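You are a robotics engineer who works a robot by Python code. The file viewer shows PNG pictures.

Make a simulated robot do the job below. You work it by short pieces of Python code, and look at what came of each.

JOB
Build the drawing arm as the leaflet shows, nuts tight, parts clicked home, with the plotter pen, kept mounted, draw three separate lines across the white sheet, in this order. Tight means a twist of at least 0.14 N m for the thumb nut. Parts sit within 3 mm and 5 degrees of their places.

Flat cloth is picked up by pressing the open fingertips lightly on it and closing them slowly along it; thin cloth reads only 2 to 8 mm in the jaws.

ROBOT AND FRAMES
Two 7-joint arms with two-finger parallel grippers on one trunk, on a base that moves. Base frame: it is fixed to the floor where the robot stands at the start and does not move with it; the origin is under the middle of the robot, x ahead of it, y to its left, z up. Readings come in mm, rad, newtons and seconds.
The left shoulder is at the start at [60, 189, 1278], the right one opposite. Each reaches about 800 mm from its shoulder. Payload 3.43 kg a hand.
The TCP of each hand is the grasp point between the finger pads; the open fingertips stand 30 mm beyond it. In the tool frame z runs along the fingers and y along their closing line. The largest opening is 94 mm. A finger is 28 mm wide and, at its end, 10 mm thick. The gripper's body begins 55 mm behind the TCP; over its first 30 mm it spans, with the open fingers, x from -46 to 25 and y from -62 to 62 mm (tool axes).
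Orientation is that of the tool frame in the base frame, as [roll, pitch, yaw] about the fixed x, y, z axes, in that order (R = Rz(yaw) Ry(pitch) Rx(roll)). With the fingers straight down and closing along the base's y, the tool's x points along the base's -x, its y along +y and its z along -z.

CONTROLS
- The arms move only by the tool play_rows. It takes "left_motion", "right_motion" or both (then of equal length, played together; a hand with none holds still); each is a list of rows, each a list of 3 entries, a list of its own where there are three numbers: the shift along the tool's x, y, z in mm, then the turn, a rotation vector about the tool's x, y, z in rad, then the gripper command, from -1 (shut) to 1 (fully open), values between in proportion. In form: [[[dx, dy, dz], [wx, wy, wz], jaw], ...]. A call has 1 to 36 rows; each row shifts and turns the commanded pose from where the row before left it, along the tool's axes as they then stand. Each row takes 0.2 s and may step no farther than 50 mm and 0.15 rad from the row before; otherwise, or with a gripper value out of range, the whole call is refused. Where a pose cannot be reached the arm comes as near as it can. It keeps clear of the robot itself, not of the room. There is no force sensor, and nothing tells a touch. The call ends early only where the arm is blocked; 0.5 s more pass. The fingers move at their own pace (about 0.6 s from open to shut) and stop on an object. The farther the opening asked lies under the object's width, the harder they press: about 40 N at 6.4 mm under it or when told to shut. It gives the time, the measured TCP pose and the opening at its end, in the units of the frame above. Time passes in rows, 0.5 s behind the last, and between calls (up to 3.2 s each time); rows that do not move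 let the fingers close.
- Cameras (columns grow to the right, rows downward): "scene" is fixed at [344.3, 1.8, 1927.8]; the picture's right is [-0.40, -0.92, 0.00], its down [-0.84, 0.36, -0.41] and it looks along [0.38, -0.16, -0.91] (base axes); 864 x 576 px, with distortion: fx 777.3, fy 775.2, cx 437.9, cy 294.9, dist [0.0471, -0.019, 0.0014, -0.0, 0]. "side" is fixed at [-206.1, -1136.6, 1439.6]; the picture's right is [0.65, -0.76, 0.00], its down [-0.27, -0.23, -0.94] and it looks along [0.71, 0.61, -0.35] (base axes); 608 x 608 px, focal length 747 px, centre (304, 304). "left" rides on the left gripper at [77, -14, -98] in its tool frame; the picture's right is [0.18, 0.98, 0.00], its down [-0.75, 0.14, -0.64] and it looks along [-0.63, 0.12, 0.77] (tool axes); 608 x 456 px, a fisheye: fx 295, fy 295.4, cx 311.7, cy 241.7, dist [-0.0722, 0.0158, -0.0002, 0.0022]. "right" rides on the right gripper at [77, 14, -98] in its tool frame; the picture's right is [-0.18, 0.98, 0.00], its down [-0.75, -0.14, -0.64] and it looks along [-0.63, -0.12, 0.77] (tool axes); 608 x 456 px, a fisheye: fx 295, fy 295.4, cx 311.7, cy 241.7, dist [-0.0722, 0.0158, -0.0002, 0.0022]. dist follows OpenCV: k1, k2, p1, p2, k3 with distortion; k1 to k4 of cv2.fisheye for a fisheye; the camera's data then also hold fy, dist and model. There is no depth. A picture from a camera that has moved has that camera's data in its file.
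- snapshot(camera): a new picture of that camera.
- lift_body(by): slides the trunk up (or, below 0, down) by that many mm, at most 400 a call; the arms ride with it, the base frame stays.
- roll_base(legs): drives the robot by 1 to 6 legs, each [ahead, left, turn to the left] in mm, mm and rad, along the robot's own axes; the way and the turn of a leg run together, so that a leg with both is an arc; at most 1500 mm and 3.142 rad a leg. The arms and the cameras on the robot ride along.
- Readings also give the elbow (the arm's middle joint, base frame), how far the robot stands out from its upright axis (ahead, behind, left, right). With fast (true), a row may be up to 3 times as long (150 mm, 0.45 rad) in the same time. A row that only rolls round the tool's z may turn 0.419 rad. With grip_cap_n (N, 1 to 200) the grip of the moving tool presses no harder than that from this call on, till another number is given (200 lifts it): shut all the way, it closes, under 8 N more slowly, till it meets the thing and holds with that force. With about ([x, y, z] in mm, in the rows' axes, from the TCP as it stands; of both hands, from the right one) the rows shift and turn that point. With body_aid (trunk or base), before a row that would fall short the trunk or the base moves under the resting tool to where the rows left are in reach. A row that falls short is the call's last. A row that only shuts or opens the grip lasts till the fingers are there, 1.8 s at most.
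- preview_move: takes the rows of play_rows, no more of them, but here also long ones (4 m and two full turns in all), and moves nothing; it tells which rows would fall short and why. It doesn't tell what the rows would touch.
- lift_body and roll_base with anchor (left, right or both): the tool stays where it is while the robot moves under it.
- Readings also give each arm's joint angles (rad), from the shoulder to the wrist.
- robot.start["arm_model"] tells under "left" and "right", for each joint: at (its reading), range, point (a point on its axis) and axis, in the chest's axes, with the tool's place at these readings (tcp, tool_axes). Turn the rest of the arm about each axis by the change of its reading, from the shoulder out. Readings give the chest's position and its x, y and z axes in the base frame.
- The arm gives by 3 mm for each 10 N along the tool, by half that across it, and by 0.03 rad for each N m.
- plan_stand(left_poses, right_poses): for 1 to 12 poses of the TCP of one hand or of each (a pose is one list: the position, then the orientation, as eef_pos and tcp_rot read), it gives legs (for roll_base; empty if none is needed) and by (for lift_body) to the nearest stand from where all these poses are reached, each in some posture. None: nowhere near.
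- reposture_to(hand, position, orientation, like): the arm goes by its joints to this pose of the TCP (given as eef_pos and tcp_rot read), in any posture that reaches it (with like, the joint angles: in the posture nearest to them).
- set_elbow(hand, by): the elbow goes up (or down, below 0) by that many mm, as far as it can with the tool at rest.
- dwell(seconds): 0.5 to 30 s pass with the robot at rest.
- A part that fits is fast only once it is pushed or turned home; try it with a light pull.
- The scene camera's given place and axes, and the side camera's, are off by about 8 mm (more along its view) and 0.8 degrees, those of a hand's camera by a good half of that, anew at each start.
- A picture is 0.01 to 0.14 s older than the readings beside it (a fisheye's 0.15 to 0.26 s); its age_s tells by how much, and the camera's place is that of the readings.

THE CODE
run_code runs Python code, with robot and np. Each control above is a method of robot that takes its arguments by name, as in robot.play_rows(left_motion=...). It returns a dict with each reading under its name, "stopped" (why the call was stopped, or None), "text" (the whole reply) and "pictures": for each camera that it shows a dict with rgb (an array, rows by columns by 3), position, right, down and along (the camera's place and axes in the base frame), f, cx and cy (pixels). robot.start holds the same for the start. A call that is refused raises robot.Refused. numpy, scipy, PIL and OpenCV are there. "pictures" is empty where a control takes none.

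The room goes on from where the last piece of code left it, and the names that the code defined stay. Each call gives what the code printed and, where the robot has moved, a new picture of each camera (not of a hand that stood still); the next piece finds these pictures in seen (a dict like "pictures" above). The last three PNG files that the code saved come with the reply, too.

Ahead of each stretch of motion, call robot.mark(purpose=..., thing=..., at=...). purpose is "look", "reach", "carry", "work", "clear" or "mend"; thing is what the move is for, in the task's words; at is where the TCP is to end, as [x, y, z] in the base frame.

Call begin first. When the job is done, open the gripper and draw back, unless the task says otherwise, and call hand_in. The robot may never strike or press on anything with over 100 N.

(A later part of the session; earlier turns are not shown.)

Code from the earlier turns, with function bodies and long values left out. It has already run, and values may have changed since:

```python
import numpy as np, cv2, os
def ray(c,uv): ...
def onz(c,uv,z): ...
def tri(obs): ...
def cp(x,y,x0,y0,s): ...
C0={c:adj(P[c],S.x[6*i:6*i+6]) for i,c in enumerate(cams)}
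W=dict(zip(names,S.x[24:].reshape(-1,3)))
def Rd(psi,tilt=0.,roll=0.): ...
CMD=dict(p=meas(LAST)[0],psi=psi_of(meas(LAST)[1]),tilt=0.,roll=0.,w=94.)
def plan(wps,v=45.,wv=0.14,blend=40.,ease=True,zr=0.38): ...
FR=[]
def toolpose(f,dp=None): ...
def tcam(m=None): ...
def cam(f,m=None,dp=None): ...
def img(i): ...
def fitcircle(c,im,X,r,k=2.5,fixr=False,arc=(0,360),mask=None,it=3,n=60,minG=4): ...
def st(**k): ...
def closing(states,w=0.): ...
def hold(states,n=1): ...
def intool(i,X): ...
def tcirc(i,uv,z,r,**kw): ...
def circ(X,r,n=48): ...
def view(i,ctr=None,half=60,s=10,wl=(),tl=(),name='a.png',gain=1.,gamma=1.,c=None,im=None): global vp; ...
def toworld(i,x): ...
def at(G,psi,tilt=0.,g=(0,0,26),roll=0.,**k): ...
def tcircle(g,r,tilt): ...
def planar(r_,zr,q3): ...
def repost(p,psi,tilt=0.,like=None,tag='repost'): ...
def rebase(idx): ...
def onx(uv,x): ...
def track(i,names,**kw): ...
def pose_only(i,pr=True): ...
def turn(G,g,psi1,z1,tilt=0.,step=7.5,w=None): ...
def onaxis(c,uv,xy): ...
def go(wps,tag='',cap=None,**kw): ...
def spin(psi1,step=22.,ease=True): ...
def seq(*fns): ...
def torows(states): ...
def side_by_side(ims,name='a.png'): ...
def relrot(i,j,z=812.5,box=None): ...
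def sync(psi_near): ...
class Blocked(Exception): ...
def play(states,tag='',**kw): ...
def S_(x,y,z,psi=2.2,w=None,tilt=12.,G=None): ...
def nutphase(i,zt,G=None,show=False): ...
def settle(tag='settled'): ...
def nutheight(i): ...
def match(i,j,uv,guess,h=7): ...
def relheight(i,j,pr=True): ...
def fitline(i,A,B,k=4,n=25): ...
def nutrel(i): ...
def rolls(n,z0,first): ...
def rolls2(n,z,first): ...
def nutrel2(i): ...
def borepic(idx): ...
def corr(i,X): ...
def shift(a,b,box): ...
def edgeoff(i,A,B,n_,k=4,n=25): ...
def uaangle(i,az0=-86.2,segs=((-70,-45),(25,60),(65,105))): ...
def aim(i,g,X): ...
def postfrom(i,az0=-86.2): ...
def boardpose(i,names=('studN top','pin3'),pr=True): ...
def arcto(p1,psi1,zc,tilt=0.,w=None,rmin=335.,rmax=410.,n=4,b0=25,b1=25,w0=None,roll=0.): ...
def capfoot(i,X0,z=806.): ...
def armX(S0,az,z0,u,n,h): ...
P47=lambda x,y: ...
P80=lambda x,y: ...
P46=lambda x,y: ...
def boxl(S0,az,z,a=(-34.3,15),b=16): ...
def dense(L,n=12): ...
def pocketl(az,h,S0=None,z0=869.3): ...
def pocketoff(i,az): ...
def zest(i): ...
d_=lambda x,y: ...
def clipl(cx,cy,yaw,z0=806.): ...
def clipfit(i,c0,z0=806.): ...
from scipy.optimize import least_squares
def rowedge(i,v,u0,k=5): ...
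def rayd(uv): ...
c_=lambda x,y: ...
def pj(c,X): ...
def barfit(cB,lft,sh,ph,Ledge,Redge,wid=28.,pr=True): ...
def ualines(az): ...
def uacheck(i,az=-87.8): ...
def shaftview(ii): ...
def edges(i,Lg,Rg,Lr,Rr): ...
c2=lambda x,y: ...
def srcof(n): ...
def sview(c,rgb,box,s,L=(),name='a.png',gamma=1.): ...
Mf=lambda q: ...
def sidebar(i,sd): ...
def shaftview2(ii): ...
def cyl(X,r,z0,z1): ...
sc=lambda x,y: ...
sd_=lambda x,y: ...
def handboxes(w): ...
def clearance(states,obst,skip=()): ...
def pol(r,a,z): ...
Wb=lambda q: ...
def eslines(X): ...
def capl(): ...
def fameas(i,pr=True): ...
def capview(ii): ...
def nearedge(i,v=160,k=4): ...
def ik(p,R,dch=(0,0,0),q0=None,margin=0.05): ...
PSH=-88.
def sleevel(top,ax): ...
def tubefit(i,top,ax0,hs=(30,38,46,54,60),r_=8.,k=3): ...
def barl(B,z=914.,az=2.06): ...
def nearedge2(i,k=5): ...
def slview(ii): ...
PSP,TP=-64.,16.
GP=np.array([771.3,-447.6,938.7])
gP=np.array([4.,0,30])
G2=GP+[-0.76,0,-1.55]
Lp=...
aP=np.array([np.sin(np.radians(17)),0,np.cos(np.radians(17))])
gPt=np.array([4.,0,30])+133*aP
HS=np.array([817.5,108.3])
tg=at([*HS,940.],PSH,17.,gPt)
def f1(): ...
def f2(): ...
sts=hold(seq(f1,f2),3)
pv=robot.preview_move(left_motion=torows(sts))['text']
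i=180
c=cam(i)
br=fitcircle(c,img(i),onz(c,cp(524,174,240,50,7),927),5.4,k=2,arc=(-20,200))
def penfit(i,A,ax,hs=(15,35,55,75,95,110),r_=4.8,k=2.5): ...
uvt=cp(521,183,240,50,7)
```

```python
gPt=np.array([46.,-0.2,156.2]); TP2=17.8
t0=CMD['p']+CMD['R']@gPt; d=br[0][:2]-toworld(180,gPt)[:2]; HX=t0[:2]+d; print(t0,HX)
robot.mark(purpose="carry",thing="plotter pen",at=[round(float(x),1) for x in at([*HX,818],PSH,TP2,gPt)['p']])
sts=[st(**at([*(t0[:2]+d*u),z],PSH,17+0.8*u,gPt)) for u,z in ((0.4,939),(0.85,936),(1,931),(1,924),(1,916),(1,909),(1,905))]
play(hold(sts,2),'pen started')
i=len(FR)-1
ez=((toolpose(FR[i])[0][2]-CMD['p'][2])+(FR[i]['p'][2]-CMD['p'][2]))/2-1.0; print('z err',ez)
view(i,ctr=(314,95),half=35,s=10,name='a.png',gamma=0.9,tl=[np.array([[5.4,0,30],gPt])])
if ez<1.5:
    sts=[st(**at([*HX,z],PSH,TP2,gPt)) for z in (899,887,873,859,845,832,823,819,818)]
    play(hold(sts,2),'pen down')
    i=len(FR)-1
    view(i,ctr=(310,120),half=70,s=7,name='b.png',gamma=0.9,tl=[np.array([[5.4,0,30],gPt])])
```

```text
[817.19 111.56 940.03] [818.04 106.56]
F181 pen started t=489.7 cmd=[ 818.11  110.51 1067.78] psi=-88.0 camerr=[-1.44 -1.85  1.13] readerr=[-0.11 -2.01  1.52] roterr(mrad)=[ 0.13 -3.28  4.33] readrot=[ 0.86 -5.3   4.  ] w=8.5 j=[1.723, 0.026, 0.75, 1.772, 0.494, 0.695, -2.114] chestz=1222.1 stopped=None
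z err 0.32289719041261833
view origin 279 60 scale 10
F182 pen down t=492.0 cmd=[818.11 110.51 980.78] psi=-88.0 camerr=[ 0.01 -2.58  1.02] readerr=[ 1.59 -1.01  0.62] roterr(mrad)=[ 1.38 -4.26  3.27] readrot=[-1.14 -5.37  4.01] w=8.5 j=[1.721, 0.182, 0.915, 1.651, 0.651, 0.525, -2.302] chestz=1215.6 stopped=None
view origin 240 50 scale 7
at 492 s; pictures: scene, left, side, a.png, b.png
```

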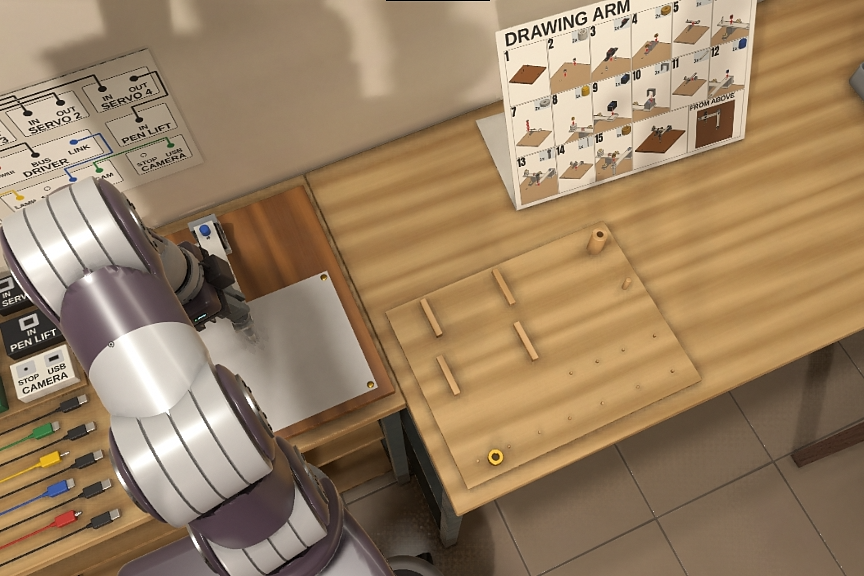

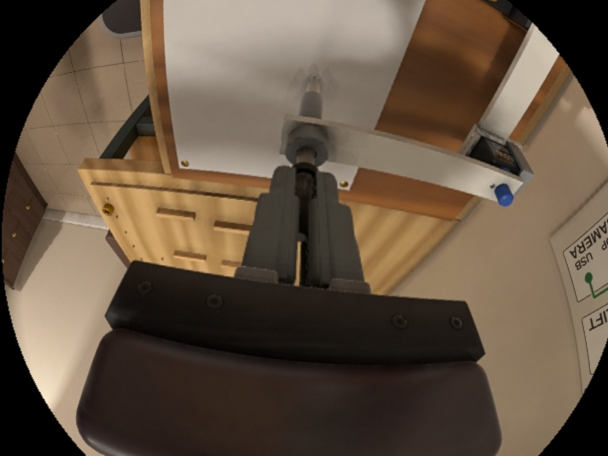

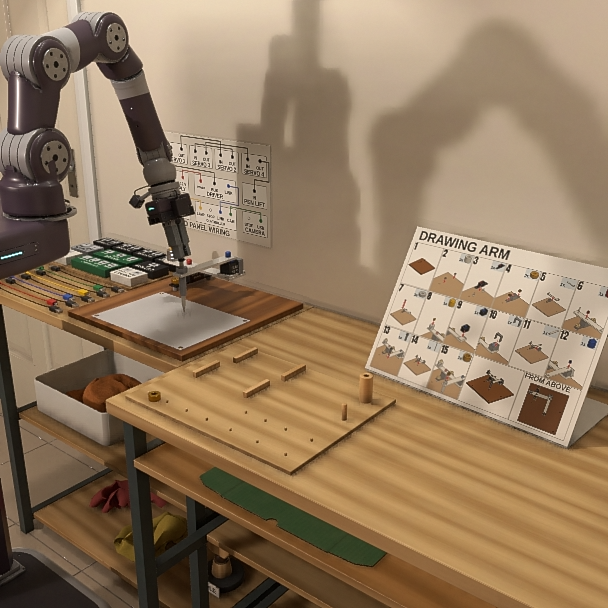

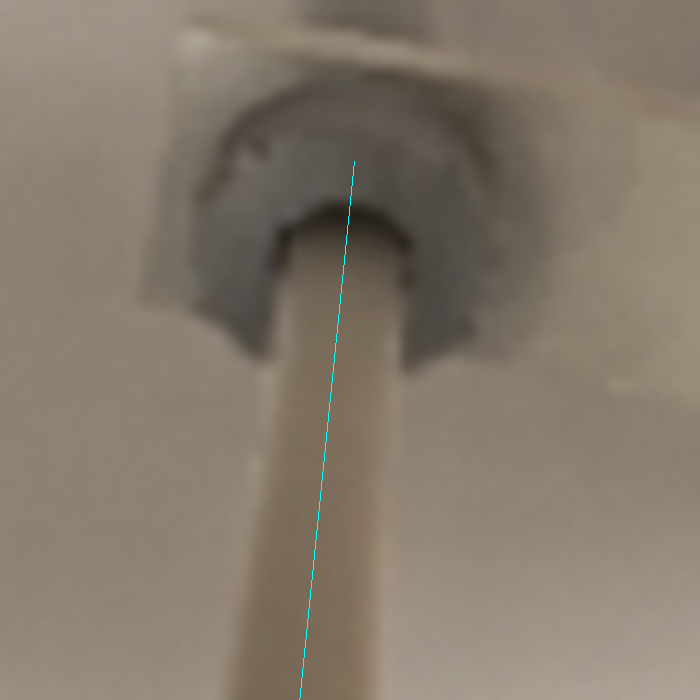

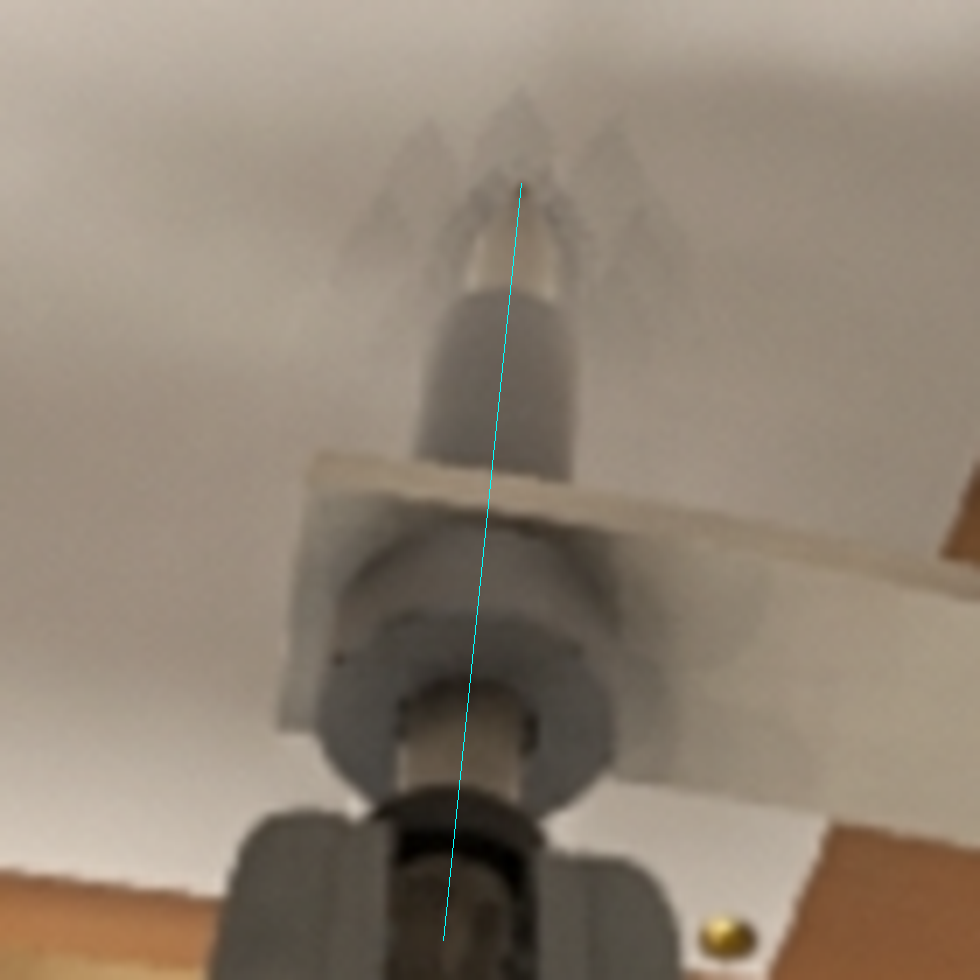

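```python
i=182
tipw=toworld(i,gPt); print(tipw)
sview(C0['side'],seen['side']['rgb'],(165,280,205,325),20,[[toworld(i,(5.4,0,30)),tipw],circ(np.r_[tipw[:2],812.6],6),circ(np.r_[tipw[:2],859],8)],'a.png')
c=cam(i)
for n_,uv in (('pin1',(184.5,163.5)),('pin2',(344,184))): print(n_,fitcircle(c,img(i),onz(c,uv,812.55),5.3,k=2),W[n_])
```

```text
[818.76 104.2  819.02]
pin1 (array([690.46, -34.96, 812.55]), np.float64(5.215769001943211), np.float64(0.12611474460073227), np.float64(1.0)) [692.57 -32.72 812.58]
pin2 (array([884.09, -28.3 , 812.55]), np.float64(4.9974710422223465), np.float64(0.12071625356577664), np.float64(1.0)) [885.15 -25.65 812.54]
at 492 s; pictures: a.png
```

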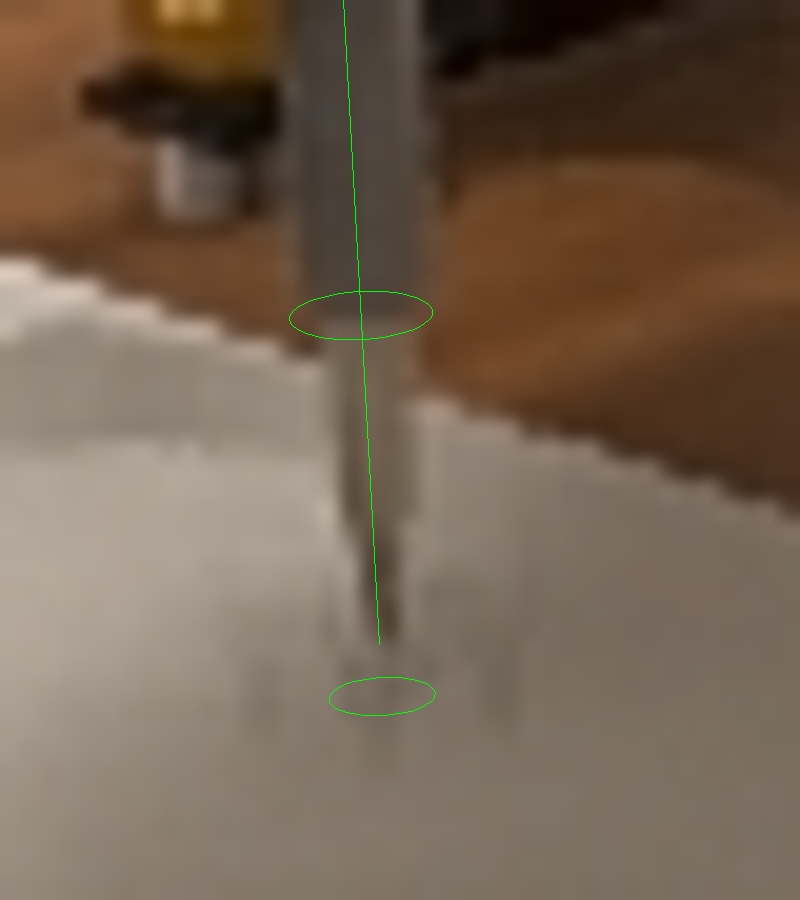

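```python
robot.mark(purpose="carry",thing="plotter pen",at=[round(float(x),1) for x in at([*HX,812.3],PSH,TP2,gPt)['p']])
sts=[st(**at([*HX,z],PSH,TP2,gPt)) for z in (816,814,812.8,812.2)]
play(hold(sts,2),'pen set')
i=len(FR)-1
sd=robot.snapshot(camera='side')['pictures']['side']['rgb']
tipw=toworld(i,gPt); print(tipw)
sview(C0['side'],sd,(165,280,205,325),15,[circ(np.r_[tipw[:2],812.6],6),circ(np.r_[tipw[:2],859],8)],'a.png')
view(77,ctr=pj(cam(77),(523,-160.5,812)),half=35,s=10,name='b.png',gamma=0.8)
sc_=onz(C0['scene'],(495.3,456.5),818); print('collar by scene',sc_)
```

```text
F183 pen set t=493.3 cmd=[818.11 110.51 974.98] psi=-88.0 camerr=[ 0.09 -1.28  1.23] readerr=[ 0.19 -1.71  1.02] roterr(mrad)=[-0.42 -5.62  5.01] readrot=[-1.14 -5.37  4.01] w=8.5 j=[1.723, 0.192, 0.927, 1.641, 0.661, 0.518, -2.316] chestz=1215.6 stopped=None
[819.07 105.21 813.43]
view origin 264 186 scale 10
collar by scene [ 522.41 -160.22  818.  ]
at 493 s; pictures: scene, left, side, a.png, b.png
```

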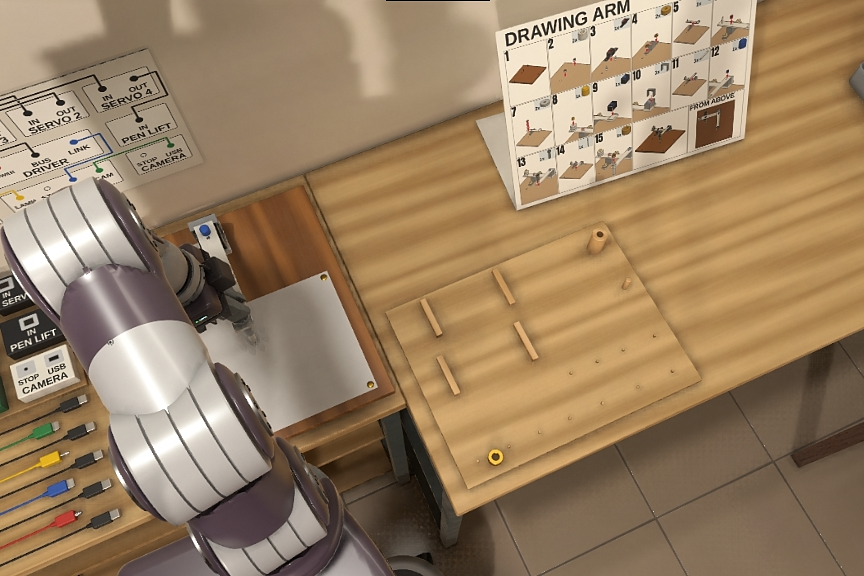

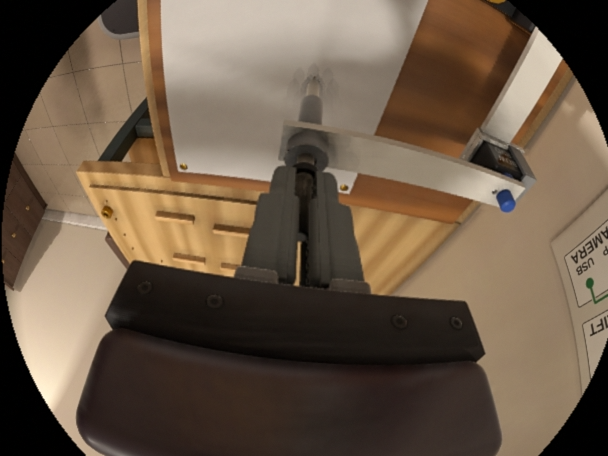

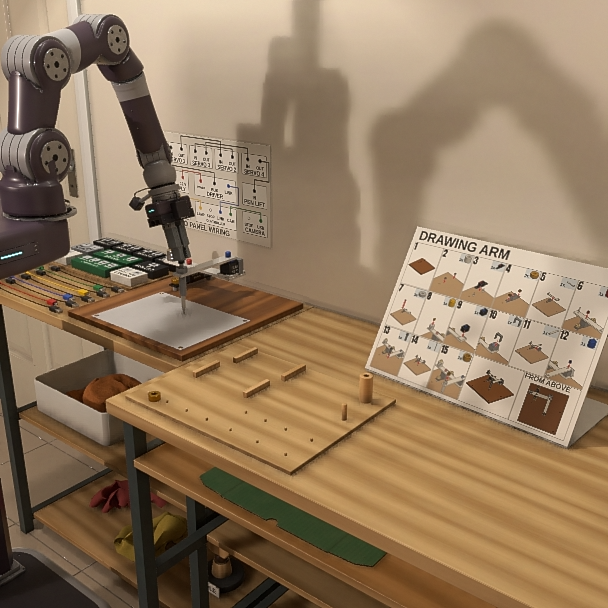

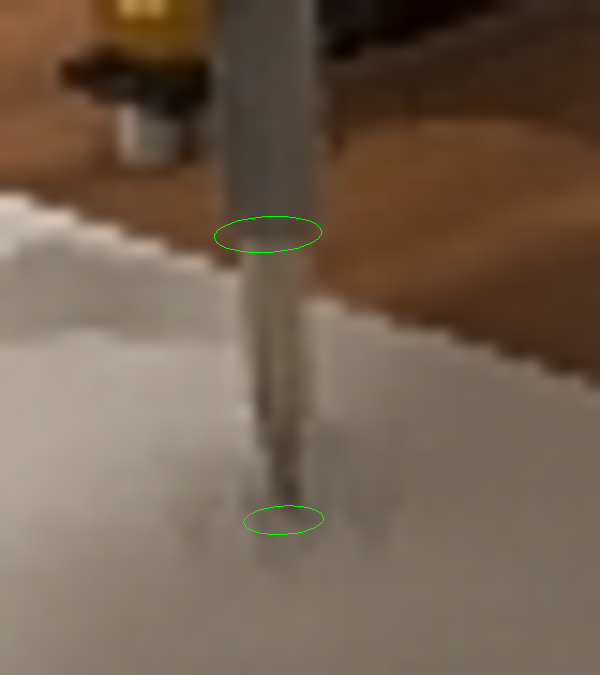

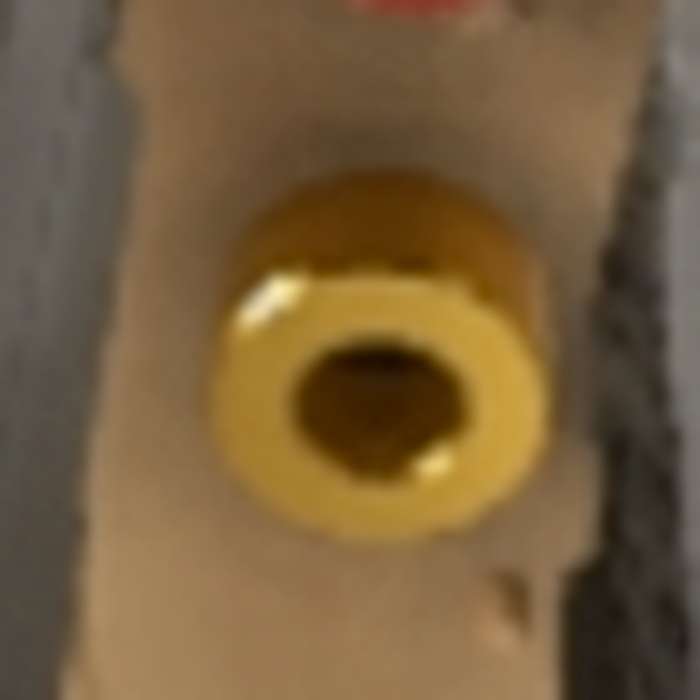

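```python
p0=CMD['p']+[0,0,-0.8]; zt=CMD['R'][:,2]
s_rel=np.array([st(p=p0),st(p=p0,w=26),st(p=p0,w=26),st(p=p0-4*zt,w=30),st(p=p0-16*zt,w=34),st(p=p0-32*zt,w=36),st(p=p0-44*zt,w=36)])
GK=np.array([522.6,-160.4,868.])
def f2(): return plan([dict(p=CMD['p']+[0,-8,10],tilt=15,b=10),dict(p=pol(335,-22,1015),tilt=2,b=150),dict(p=pol(305,-55,950),tilt=0,b=150),dict(p=GK+[0,0,22],psi=-88,b=20),dict(p=GK)])
allS=seq(lambda:s_rel,f2)
PEN={'pen':((819,106,941),(819,106,977),5),'ring':((819,106,936),(819,106,941),8)}
print(len(allS),clearance(allS[4:],PEN))
pv=robot.preview_move(left_motion=torows(allS))['text']; print(pv)
if 'every row is in reach' in pv:
    robot.mark(purpose="clear",thing="plotter pen",at=[round(float(x),1) for x in s_rel[-1][:3]])
    play(s_rel,'pen released')
    robot.mark(purpose="reach",thing="brass collar",at=[round(float(x),1) for x in GK])
    play(hold(f2(),3),'over collar')
    i=len(FR)-1; c=cam(i)
    kb=fitcircle(c,img(i),np.r_[GK[:2],819],5.3,k=6); kb=fitcircle(c,img(i),kb[0],kb[1],k=2); ko=fitcircle(c,img(i),kb[0],10.5,k=2.5,arc=(-180,0)); print(kb,ko)
    view(i,ctr=(305,175),half=45,s=9,name='b.png',gamma=0.8,wl=[circ(kb[0],kb[1]),circ(ko[0],ko[1]),circ(ko[0]-[0,0,12],ko[1])])
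    view(i-1,ctr=(308,140),half=70,s=6,name='a.png',gamma=0.8)
```

```text
20 {'pen': (np.float64(11.3), 0.0, 0), 'ring': (np.float64(17.0), 0.0, 0)}
every row is in reach
F184 pen released t=496.2 cmd=[ 817.64  123.95 1016.08] psi=-88.0 camerr=[ 0.27 -1.1   2.34] readerr=[ 0.96 -1.45  1.72] roterr(mrad)=[4.23 1.04 4.74] readrot=[ 3.69 -0.43  5.48] w=36.3 j=[1.763, 0.115, 0.84, 1.703, 0.545, 0.613, -2.22] chestz=1215.6 stopped=None
F185 over collar t=499.9 cmd=[ 522.6 -160.4  868. ] psi=-88.0 camerr=[ 3.05 -5.87  2.82] readerr=[ 3.9 -6.2  3.5] roterr(mrad)=[-0.45  1.15  7.7 ] readrot=[-2.94 -1.71  6.3 ] w=36.3 j=[0.066, 0.501, 0.909, 1.709, -0.014, 0.019, -0.042] chestz=1215.6 stopped=None
(array([ 522.72, -159.78,  819.  ]), np.float64(5.4689376232692455), np.float64(0.1115583428799875), np.float64(1.0)) (array([ 522.82, -160.04,  819.  ]), np.float64(10.307702999054252), np.float64(0.10985280253618308), np.float64(1.0))
view origin 260 130 scale 9
view origin 238 70 scale 6
at 500 s; pictures: scene, left, side, b.png, a.png
```

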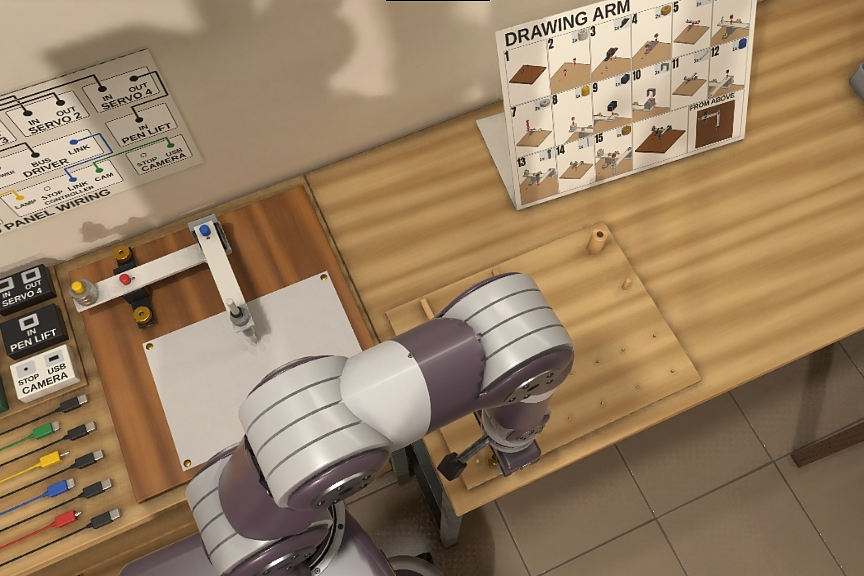

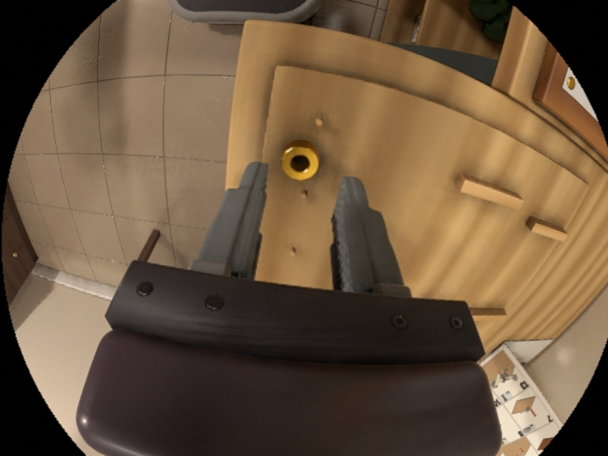

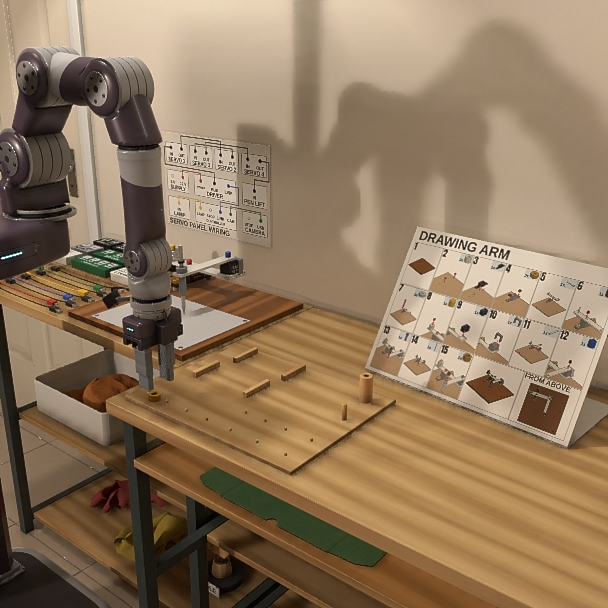

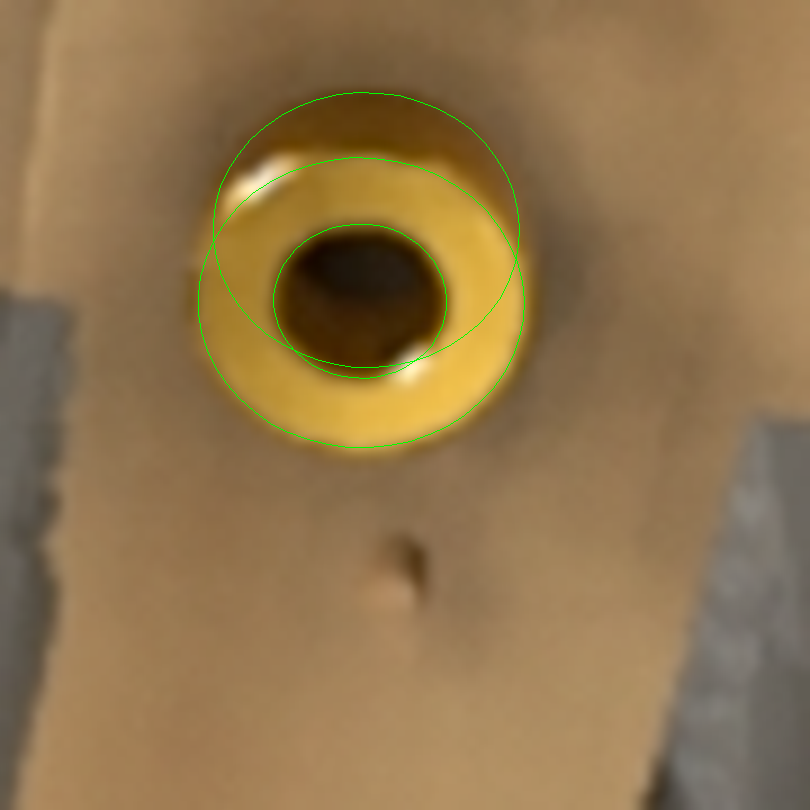

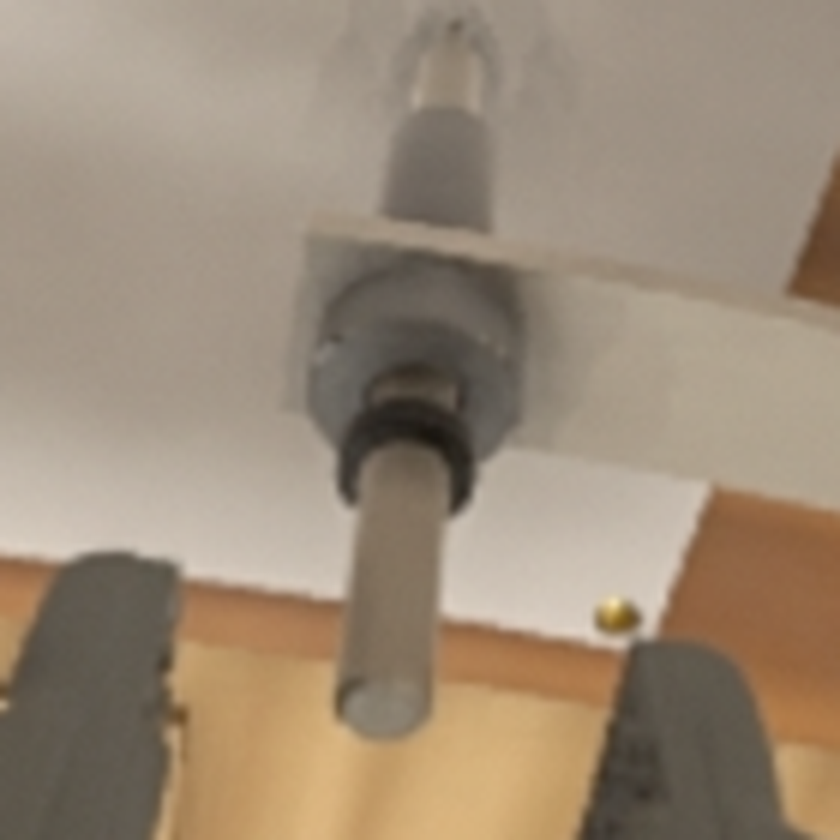

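```python
xy=corr(185,(kb[0]+ko[0])/2)-(toworld(185,(0,0,30))-toworld(185,(0,0,0)))[:2]
zg=840.3-3.0
print(xy)
robot.mark(purpose="reach",thing="brass collar",at=[round(float(xy[0]),1),round(float(xy[1]),1),zg])
p0=CMD['p'].copy()
sts=[st(p=np.r_[p0[:2]+(xy-p0[:2])*u,p0[2]+(zg-p0[2])*t],w=w) for t,u,w in ((0.12,0.35,36),(0.4,0.8,35),(0.7,1,33),(0.92,1,31),(1,1,30))]
play(hold(sts,2),'round collar')
i=len(FR)-1; c=cam(i)
kb=fitcircle(c,img(i),kb[0],5.4,k=6); kb=fitcircle(c,img(i),kb[0],kb[1],k=2); q=intool(i,kb[0]); print(kb,q)
if abs(q[1])<1.6 and abs(q[0])<4:
    play(hold(closing([st()])[1:],3),'grip collar',grip_cap_n=20)
    i=len(FR)-1; c=cam(i)
    kb=fitcircle(c,img(i),kb[0],5.4,k=6); kb=fitcircle(c,img(i),kb[0],kb[1],k=2); q=intool(i,kb[0]); print(kb,q)
view(i,ctr=(303,195),half=45,s=9,name='b.png',gamma=0.8,wl=[circ(kb[0],kb[1]),circ(kb[0],10.4),circ(kb[0]-[0,0,12],10.4)])
```

```text
[ 519.76 -154.02]
F186 round collar t=501.9 cmd=[ 519.76 -154.02  837.3 ] psi=-88.0 camerr=[ 2.58 -4.08 -0.91] readerr=[ 3.04 -5.18  0.4 ] roterr(mrad)=[ 0.52 -2.    6.19] readrot=[-0.86 -3.63  6.3 ] w=30.3 j=[0.058, 0.478, 1.131, 1.508, -0.059, 0.023, 0.014] chestz=1212.5 stopped=None
(array([ 523.06, -158.72,  819.  ]), np.float64(5.566114340520672), np.float64(0.10765070259745707), np.float64(1.0)) [-0.66  0.66 17.4 ]
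F187 grip collar t=503.3 cmd=[ 519.76 -154.02  837.3 ] psi=-88.0 camerr=[ 2.19 -3.94 -0.93] readerr=[ 2.64 -4.98  0.4 ] roterr(mrad)=[ 0.88 -1.94  6.4 ] readrot=[-0.86 -3.63  6.3 ] w=21.0 j=[0.058, 0.483, 1.122, 1.515, -0.051, 0.019, 0.005] chestz=1212.5 stopped=None
(array([ 521.77, -158.78,  819.  ]), np.float64(5.58800534252435), np.float64(0.10073874320905525), np.float64(1.0)) [-0.82 -0.25 17.37]
view origin 258 150 scale 9
at 503 s; pictures: scene, left, side, b.png
```

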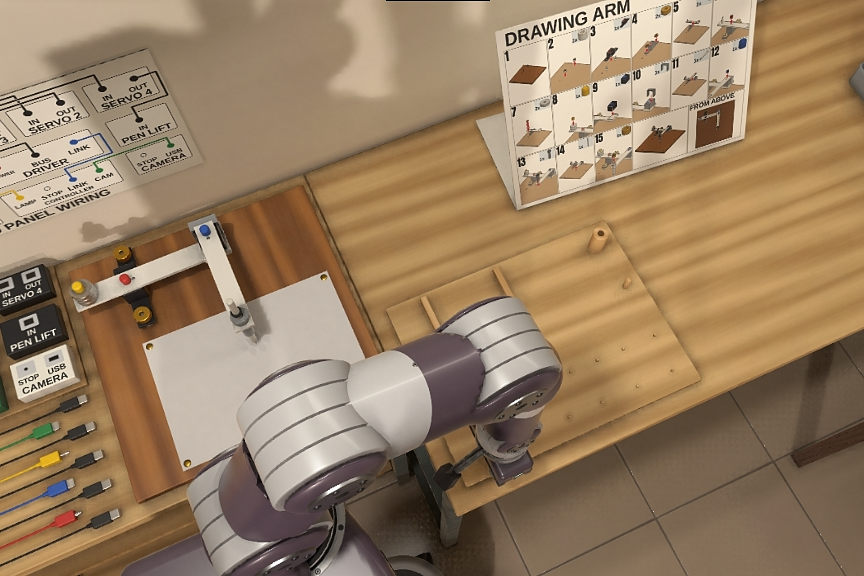

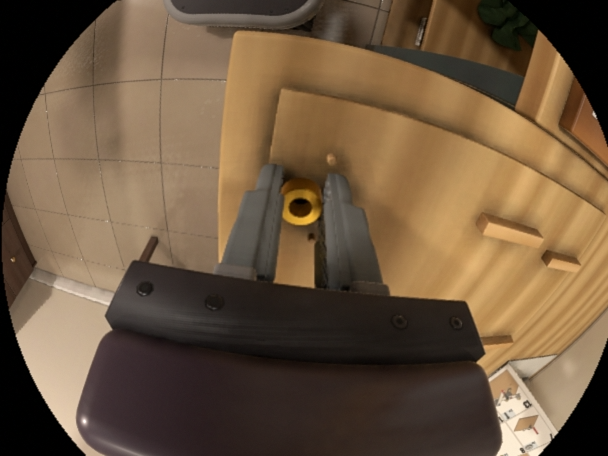

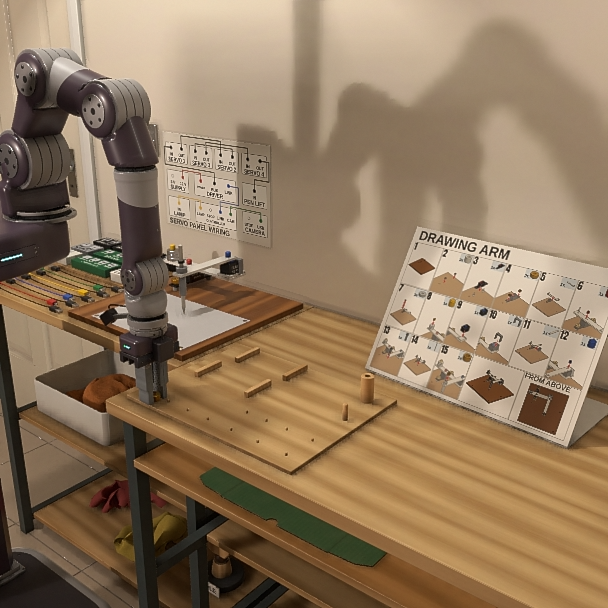

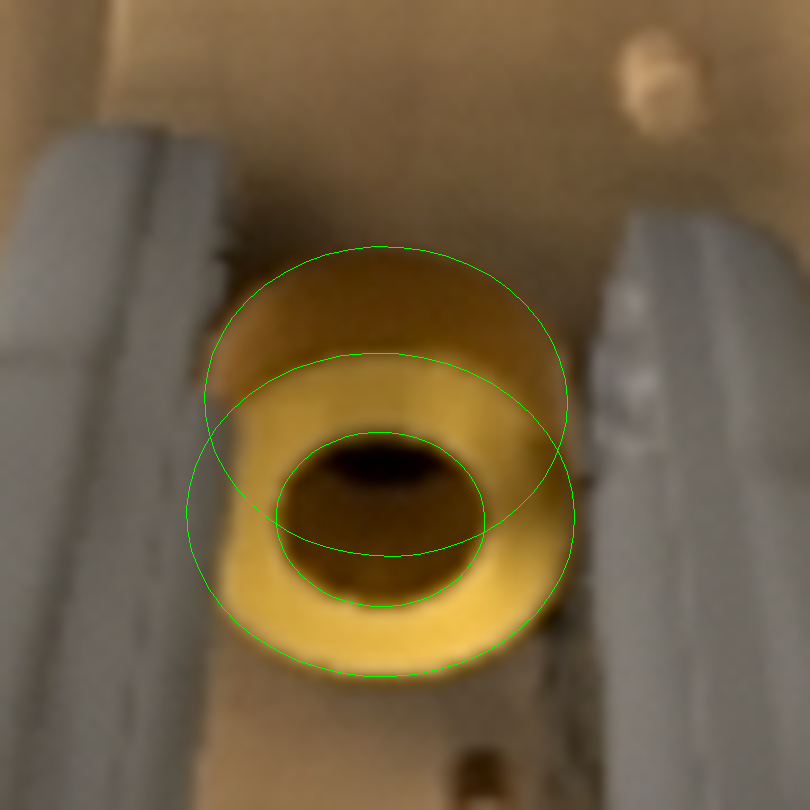

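```python
c=cam(184)
for z in (976,978):
    tp=fitcircle(c,img(184),onz(c,cp(384,708,238,70,6),z),4.8,k=2,arc=(-170,10)); print('pen top',z,tp)
for z in (941.5,943.5):
    rg=fitcircle(c,img(184),onz(c,cp(405,478,238,70,6),z),4.8,k=2,arc=(20,165)); print('pen at ring',z,rg)
sv=sview(C0['side'],seen['side']['rgb'],(320,360,410,430),8,cyl(np.array([771.6,-447.3]),11.5,806,854)+[circ(np.array([691.5,-459.4,806]),4),circ(np.array([691.5,-459.4,836]),4)],'a.png')
gK=np.array([-1.2,-0.2,30.])
tg=at([818.6,106.3,995.],PSH,0,gK)
def f1(): return [st(p=CMD['p']+[0,0,dz]) for dz in (4,14,30)]
def f2(): return plan([dict(p=CMD['p']+[0,0,22],b=20),dict(p=pol(305,-57,960),b=150),dict(p=pol(335,-24,1030),b=150),dict(p=tg['p']+[0,-12,10],b=12),dict(p=tg['p'])])
sts=hold(seq(f1,f2),4)
print(np.round([s[:3] for s in sts]))
pv=robot.preview_move(left_motion=torows(sts))['text']; print(pv)
if 'every row is in reach' in pv:
    robot.mark(purpose="carry",thing="brass collar",at=[round(float(x),1) for x in tg['p']])
    play(sts,'collar over pen')
    i=len(FR)-1
    view(i,ctr=(305,165),half=60,s=8,name='b.png',gamma=0.8,tl=[circ(gK,10.7),circ(gK-[0,0,12],10.7),circ(gK-[0,0,12],5.55)])
```

```text
pen top 976 (array([819.26, 102.97, 976.  ]), np.float64(4.66013084107328), np.float64(0.12225166490259307), np.float64(1.0))
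pen top 978 (array([819.  , 105.11, 978.  ]), np.float64(4.5821106010705615), np.float64(0.12857584844979492), np.float64(1.0))
pen at ring 941.5 (array([819.11, 104.03, 941.5 ]), np.float64(4.740346691426771), np.float64(0.08986741830972036), np.float64(1.0))
pen at ring 943.5 (array([818.91, 105.62, 943.5 ]), np.float64(4.696790868477038), np.float64(0.10670621194036593), np.float64(1.0))
[[ 520. -154.  841.]
 [ 520. -154.  851.]
 [ 520. -154.  867.]
 [ 524. -154.  888.]
 [ 561. -150.  909.]
 [ 599. -147.  928.]
 [ 637. -138.  947.]
 [ 674. -123.  965.]
 [ 708. -102.  982.]
 [ 739.  -77.  998.]
 [ 768.  -48. 1012.]
 [ 793.  -15. 1024.]
 [ 809.   25. 1032.]
 [ 815.   67. 1034.]
 [ 819.   97. 1033.]
 [ 819.  108. 1025.]
 [ 819.  108. 1025.]
 [ 819.  108. 1025.]
 [ 819.  108. 1025.]
 [ 819.  108. 1025.]]
every row is in reach
F188 collar over pen t=508.0 cmd=[ 818.76  107.51 1025.  ] psi=-88.0 camerr=[-1.34 -0.63  0.71] readerr=[ 1.04 -0.91  0.5 ] roterr(mrad)=[ 1.28 -0.29  6.84] readrot=[-0.86 -3.63  6.3 ] w=21.0 j=[1.52, 0.185, 0.63, 1.869, 0.0, 0.457, -1.508] chestz=1219.0 stopped=None
view origin 245 105 scale 8
at 508 s; pictures: scene, left, side, a.png, b.png
```

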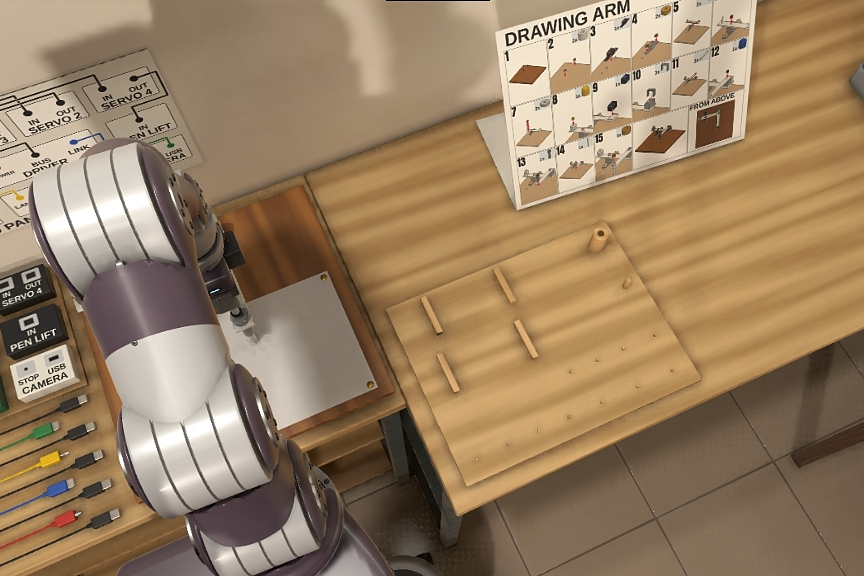

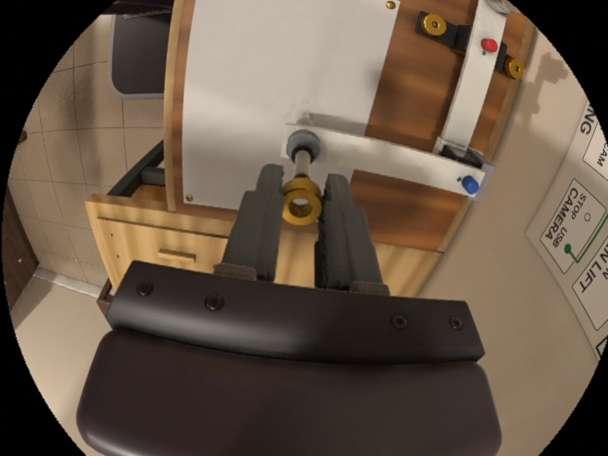

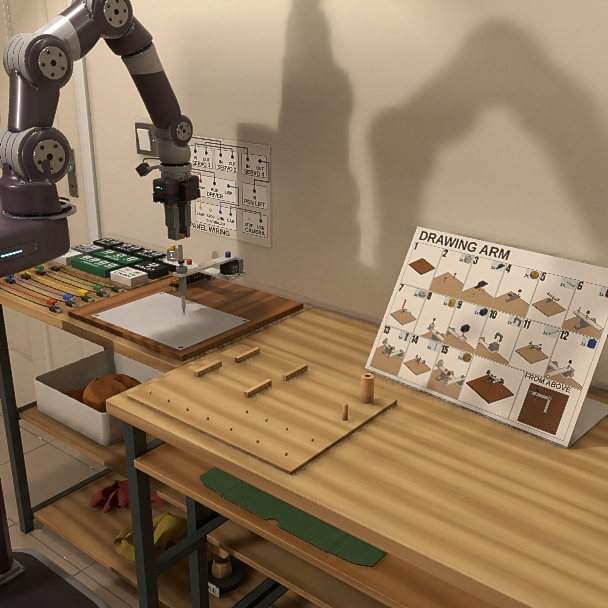

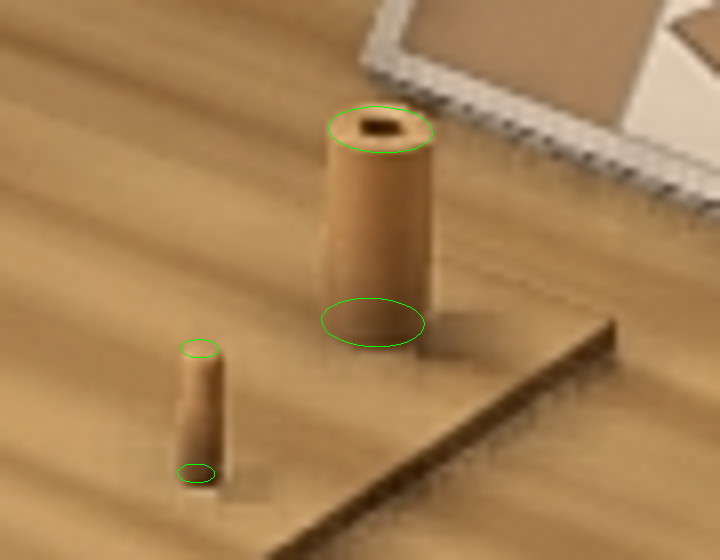

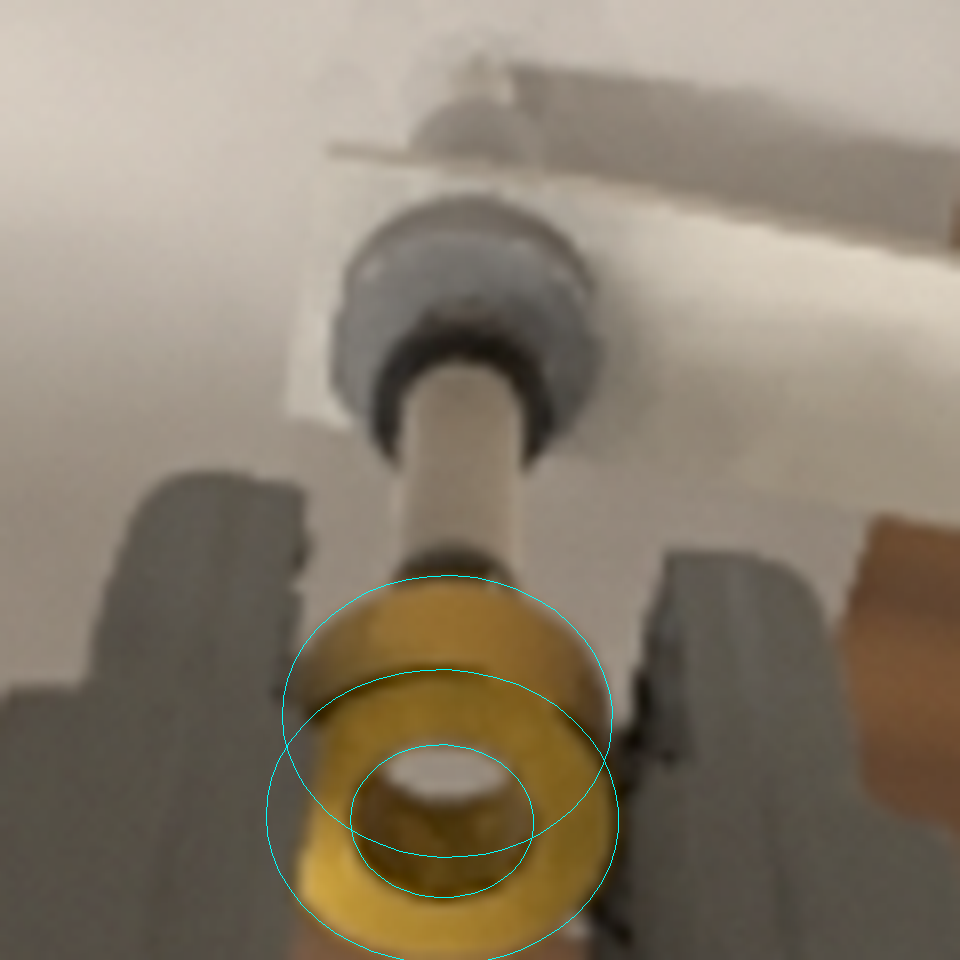

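```python
def bpose(i,items,pr=True):
    "translation of the frame from landmark circles: items = [(name, uv guess, radius)]"
    FR[i].pop('dp',None); c=cam(i); uvs=[]
    for n_,uv,r_ in items:
        X0=onz(c,uv,W[n_][2]) if uv is not None else np.array(W[n_])+[-1.5,-2.2,0]
        X=fitcircle(c,img(i),X0,r_,k=3); X=fitcircle(c,img(i),X[0],r_,k=1.5); uvs.append(pj(c,X[0]))
        if pr: print(n_,np.round(X[0]-W[n_],2),round(X[1],2),round(X[2],2))
    s=least_squares(lambda d: np.concatenate([pj(cam(FR[i],dp=np.r_[d,0,0,0]),W[it[0]])-u for it,u in zip(items,uvs)]),np.zeros(3))
    FR[i]['dp']=np.r_[s.x,0,0,0]
    if pr: print(i,'dp',np.round(s.x,2),'res',np.round(s.fun,2),'true-cmd',np.round(toolpose(FR[i])[0]-FR[i]['cmd']['p'],2))
bpose(188,[('pin1',(189,198),5.3),('pin3',(390,5.5),5.3),('studN top',(434.5,25),2.4)])
bpose(184,[('pin1',None,5.3),('pin2',None,5.3)])
o=[]
for i,uv,arc in ((184,cp(405,478,238,70,6),(20,165)),(188,cp(463,413,245,105,8),(15,170))):
    c=cam(i); rg=fitcircle(c,img(i),onz(c,uv,941.8),4.7,k=2,arc=arc); rg=fitcircle(c,img(i),rg[0],4.7,k=1.5,arc=arc,fixr=True); print(i,rg); o.append((c,pj(c,rg[0])))
print(tri(o))
c=cam(184); print('top 184',fitcircle(c,img(184),onz(c,cp(384,708,238,70,6),976.1),4.6,k=2,arc=(-170,10)))
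kb2=tcirc(188,cp(442,820,245,105,8),18.,5.55,k=2); print(kb2)
print('collar bottom',toworld(188,np.r_[kb2[0][:2],30]))
sview(C0['side'],seen['side']['rgb'],(160,225,205,285),14,[circ(np.array([819.5,106,976.1]),4.7),circ(np.array([819.5,106,941.8]),7.5)],'a.png')
```

```text
pin1 [-2.9  -1.97  0.  ] 5.36 0.12
pin3 [-1.92 -1.25  0.  ] 5.31 0.11
studN top [-0.88 -1.61  0.  ] 2.81 0.16
188 dp [ 1.94  1.58 -1.39] res [ 0.31  0.4   0.26  0.11 -0.37 -0.47] true-cmd [ 0.6   0.95 -0.68]
pin1 [-1.54 -2.26  0.  ] 5.11 0.11
pin2 [-0.47 -3.03  0.  ] 5.09 0.12
184 dp [ 0.98  1.25 -1.52] res [-0.02  0.23  0.04 -0.22] true-cmd [1.24 0.15 0.82]
184 (array([819.91, 106.73, 941.8 ]), 4.7, np.float64(0.11228080146133279), np.float64(1.0))
188 (array([819.25, 106.66, 941.8 ]), 4.7, np.float64(0.12168049219050567), np.float64(1.0))
(array([819.59, 106.65, 941.73]), [array([-0.5, -0.1]), array([0.5, 0.1])])
top 184 (array([820.03, 105.95, 976.1 ]), np.float64(4.5955898740450625), np.float64(0.1274132712300008), np.float64(1.0))
(array([-1.45, -0.11, 18.  ]), np.float64(5.67857420619412), np.float64(0.12451146607547256), np.float64(1.0))
collar bottom [819.31 107.05 994.32]
at 508 s; pictures: a.png
```

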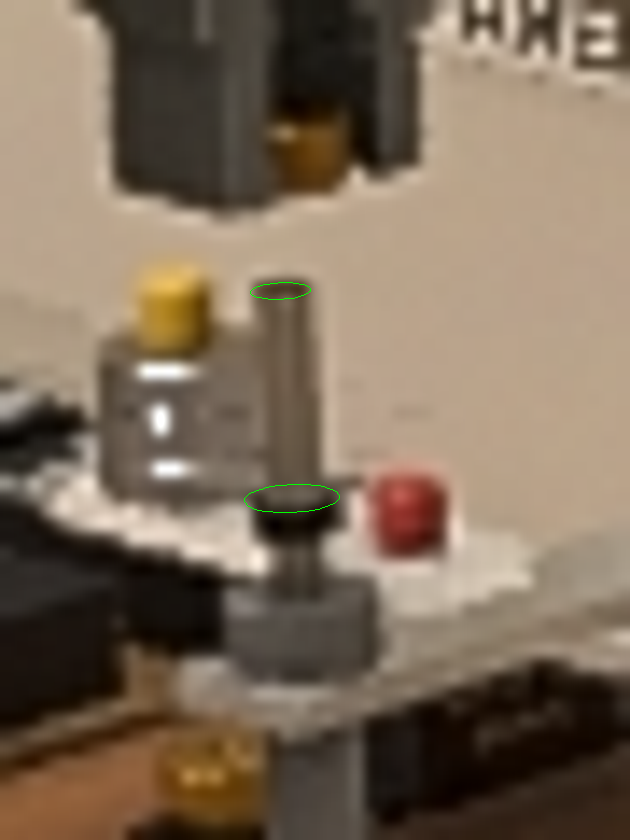

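```python
gK=np.array([-1.45,-0.1,30.])
PK0=CMD['p']+[0,-1.1,0]
robot.mark(purpose="carry",thing="brass collar",at=[round(float(PK0[0]),1),round(float(PK0[1]),1),1008.8])
sts=[st(p=np.r_[PK0[:2],z]) for z in (1021,1015,1010.5,1008.8)]
play(hold(sts,3),'collar near')
i=len(FR)-1
bpose(i,[('pin1',None,5.3),('pin3',None,5.3),('studN top',None,2.4)])
c=cam(i); rg=fitcircle(c,img(i),np.array([819.3,106.6,941.8]),4.7,k=3,arc=(15,170)); rg=fitcircle(c,img(i),rg[0],4.7,k=1.5,arc=(15,170),fixr=True); print(rg,'collar bottom',toworld(i,gK))
view(i,ctr=(305,175),half=50,s=9,name='b.png',gamma=0.8,tl=[circ(gK,10.7),circ(gK,5.6),circ(gK-[0,0,12],5.6)],wl=[circ(rg[0],4.7),circ(rg[0]+[0.1,-0.8,34.3],4.7)])
```

```text
F189 collar near t=509.5 cmd=[ 818.76  106.41 1008.8 ] psi=-88.0 camerr=[ 0.58 -2.02 -0.31] readerr=[ 0.14 -1.71 -0.5 ] roterr(mrad)=[1.19 1.21 7.74] readrot=[-0.86 -3.63  6.3 ] w=21.0 j=[1.511, 0.222, 0.653, 1.854, 0.0, 0.412, -1.499] chestz=1219.0 stopped=None
pin1 [-0.16 -0.18  0.  ] 5.25 0.09
pin3 [-0.38  0.27  0.  ] 5.72 0.11
studN top [ 0.92 -0.39  0.  ] 2.73 0.16
189 dp [-0.09  0.14 -0.56] res [ 0.03  0.24  0.5   0.42 -0.45 -0.58] true-cmd [ 0.5  -1.88 -0.87]
(array([819.73, 106.42, 941.8 ]), 4.7, np.float64(0.11905525427794518), np.float64(1.0)) collar bottom [819.18 103.11 977.93]
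view origin 255 125 scale 9
at 510 s; pictures: scene, left, side, b.png
```

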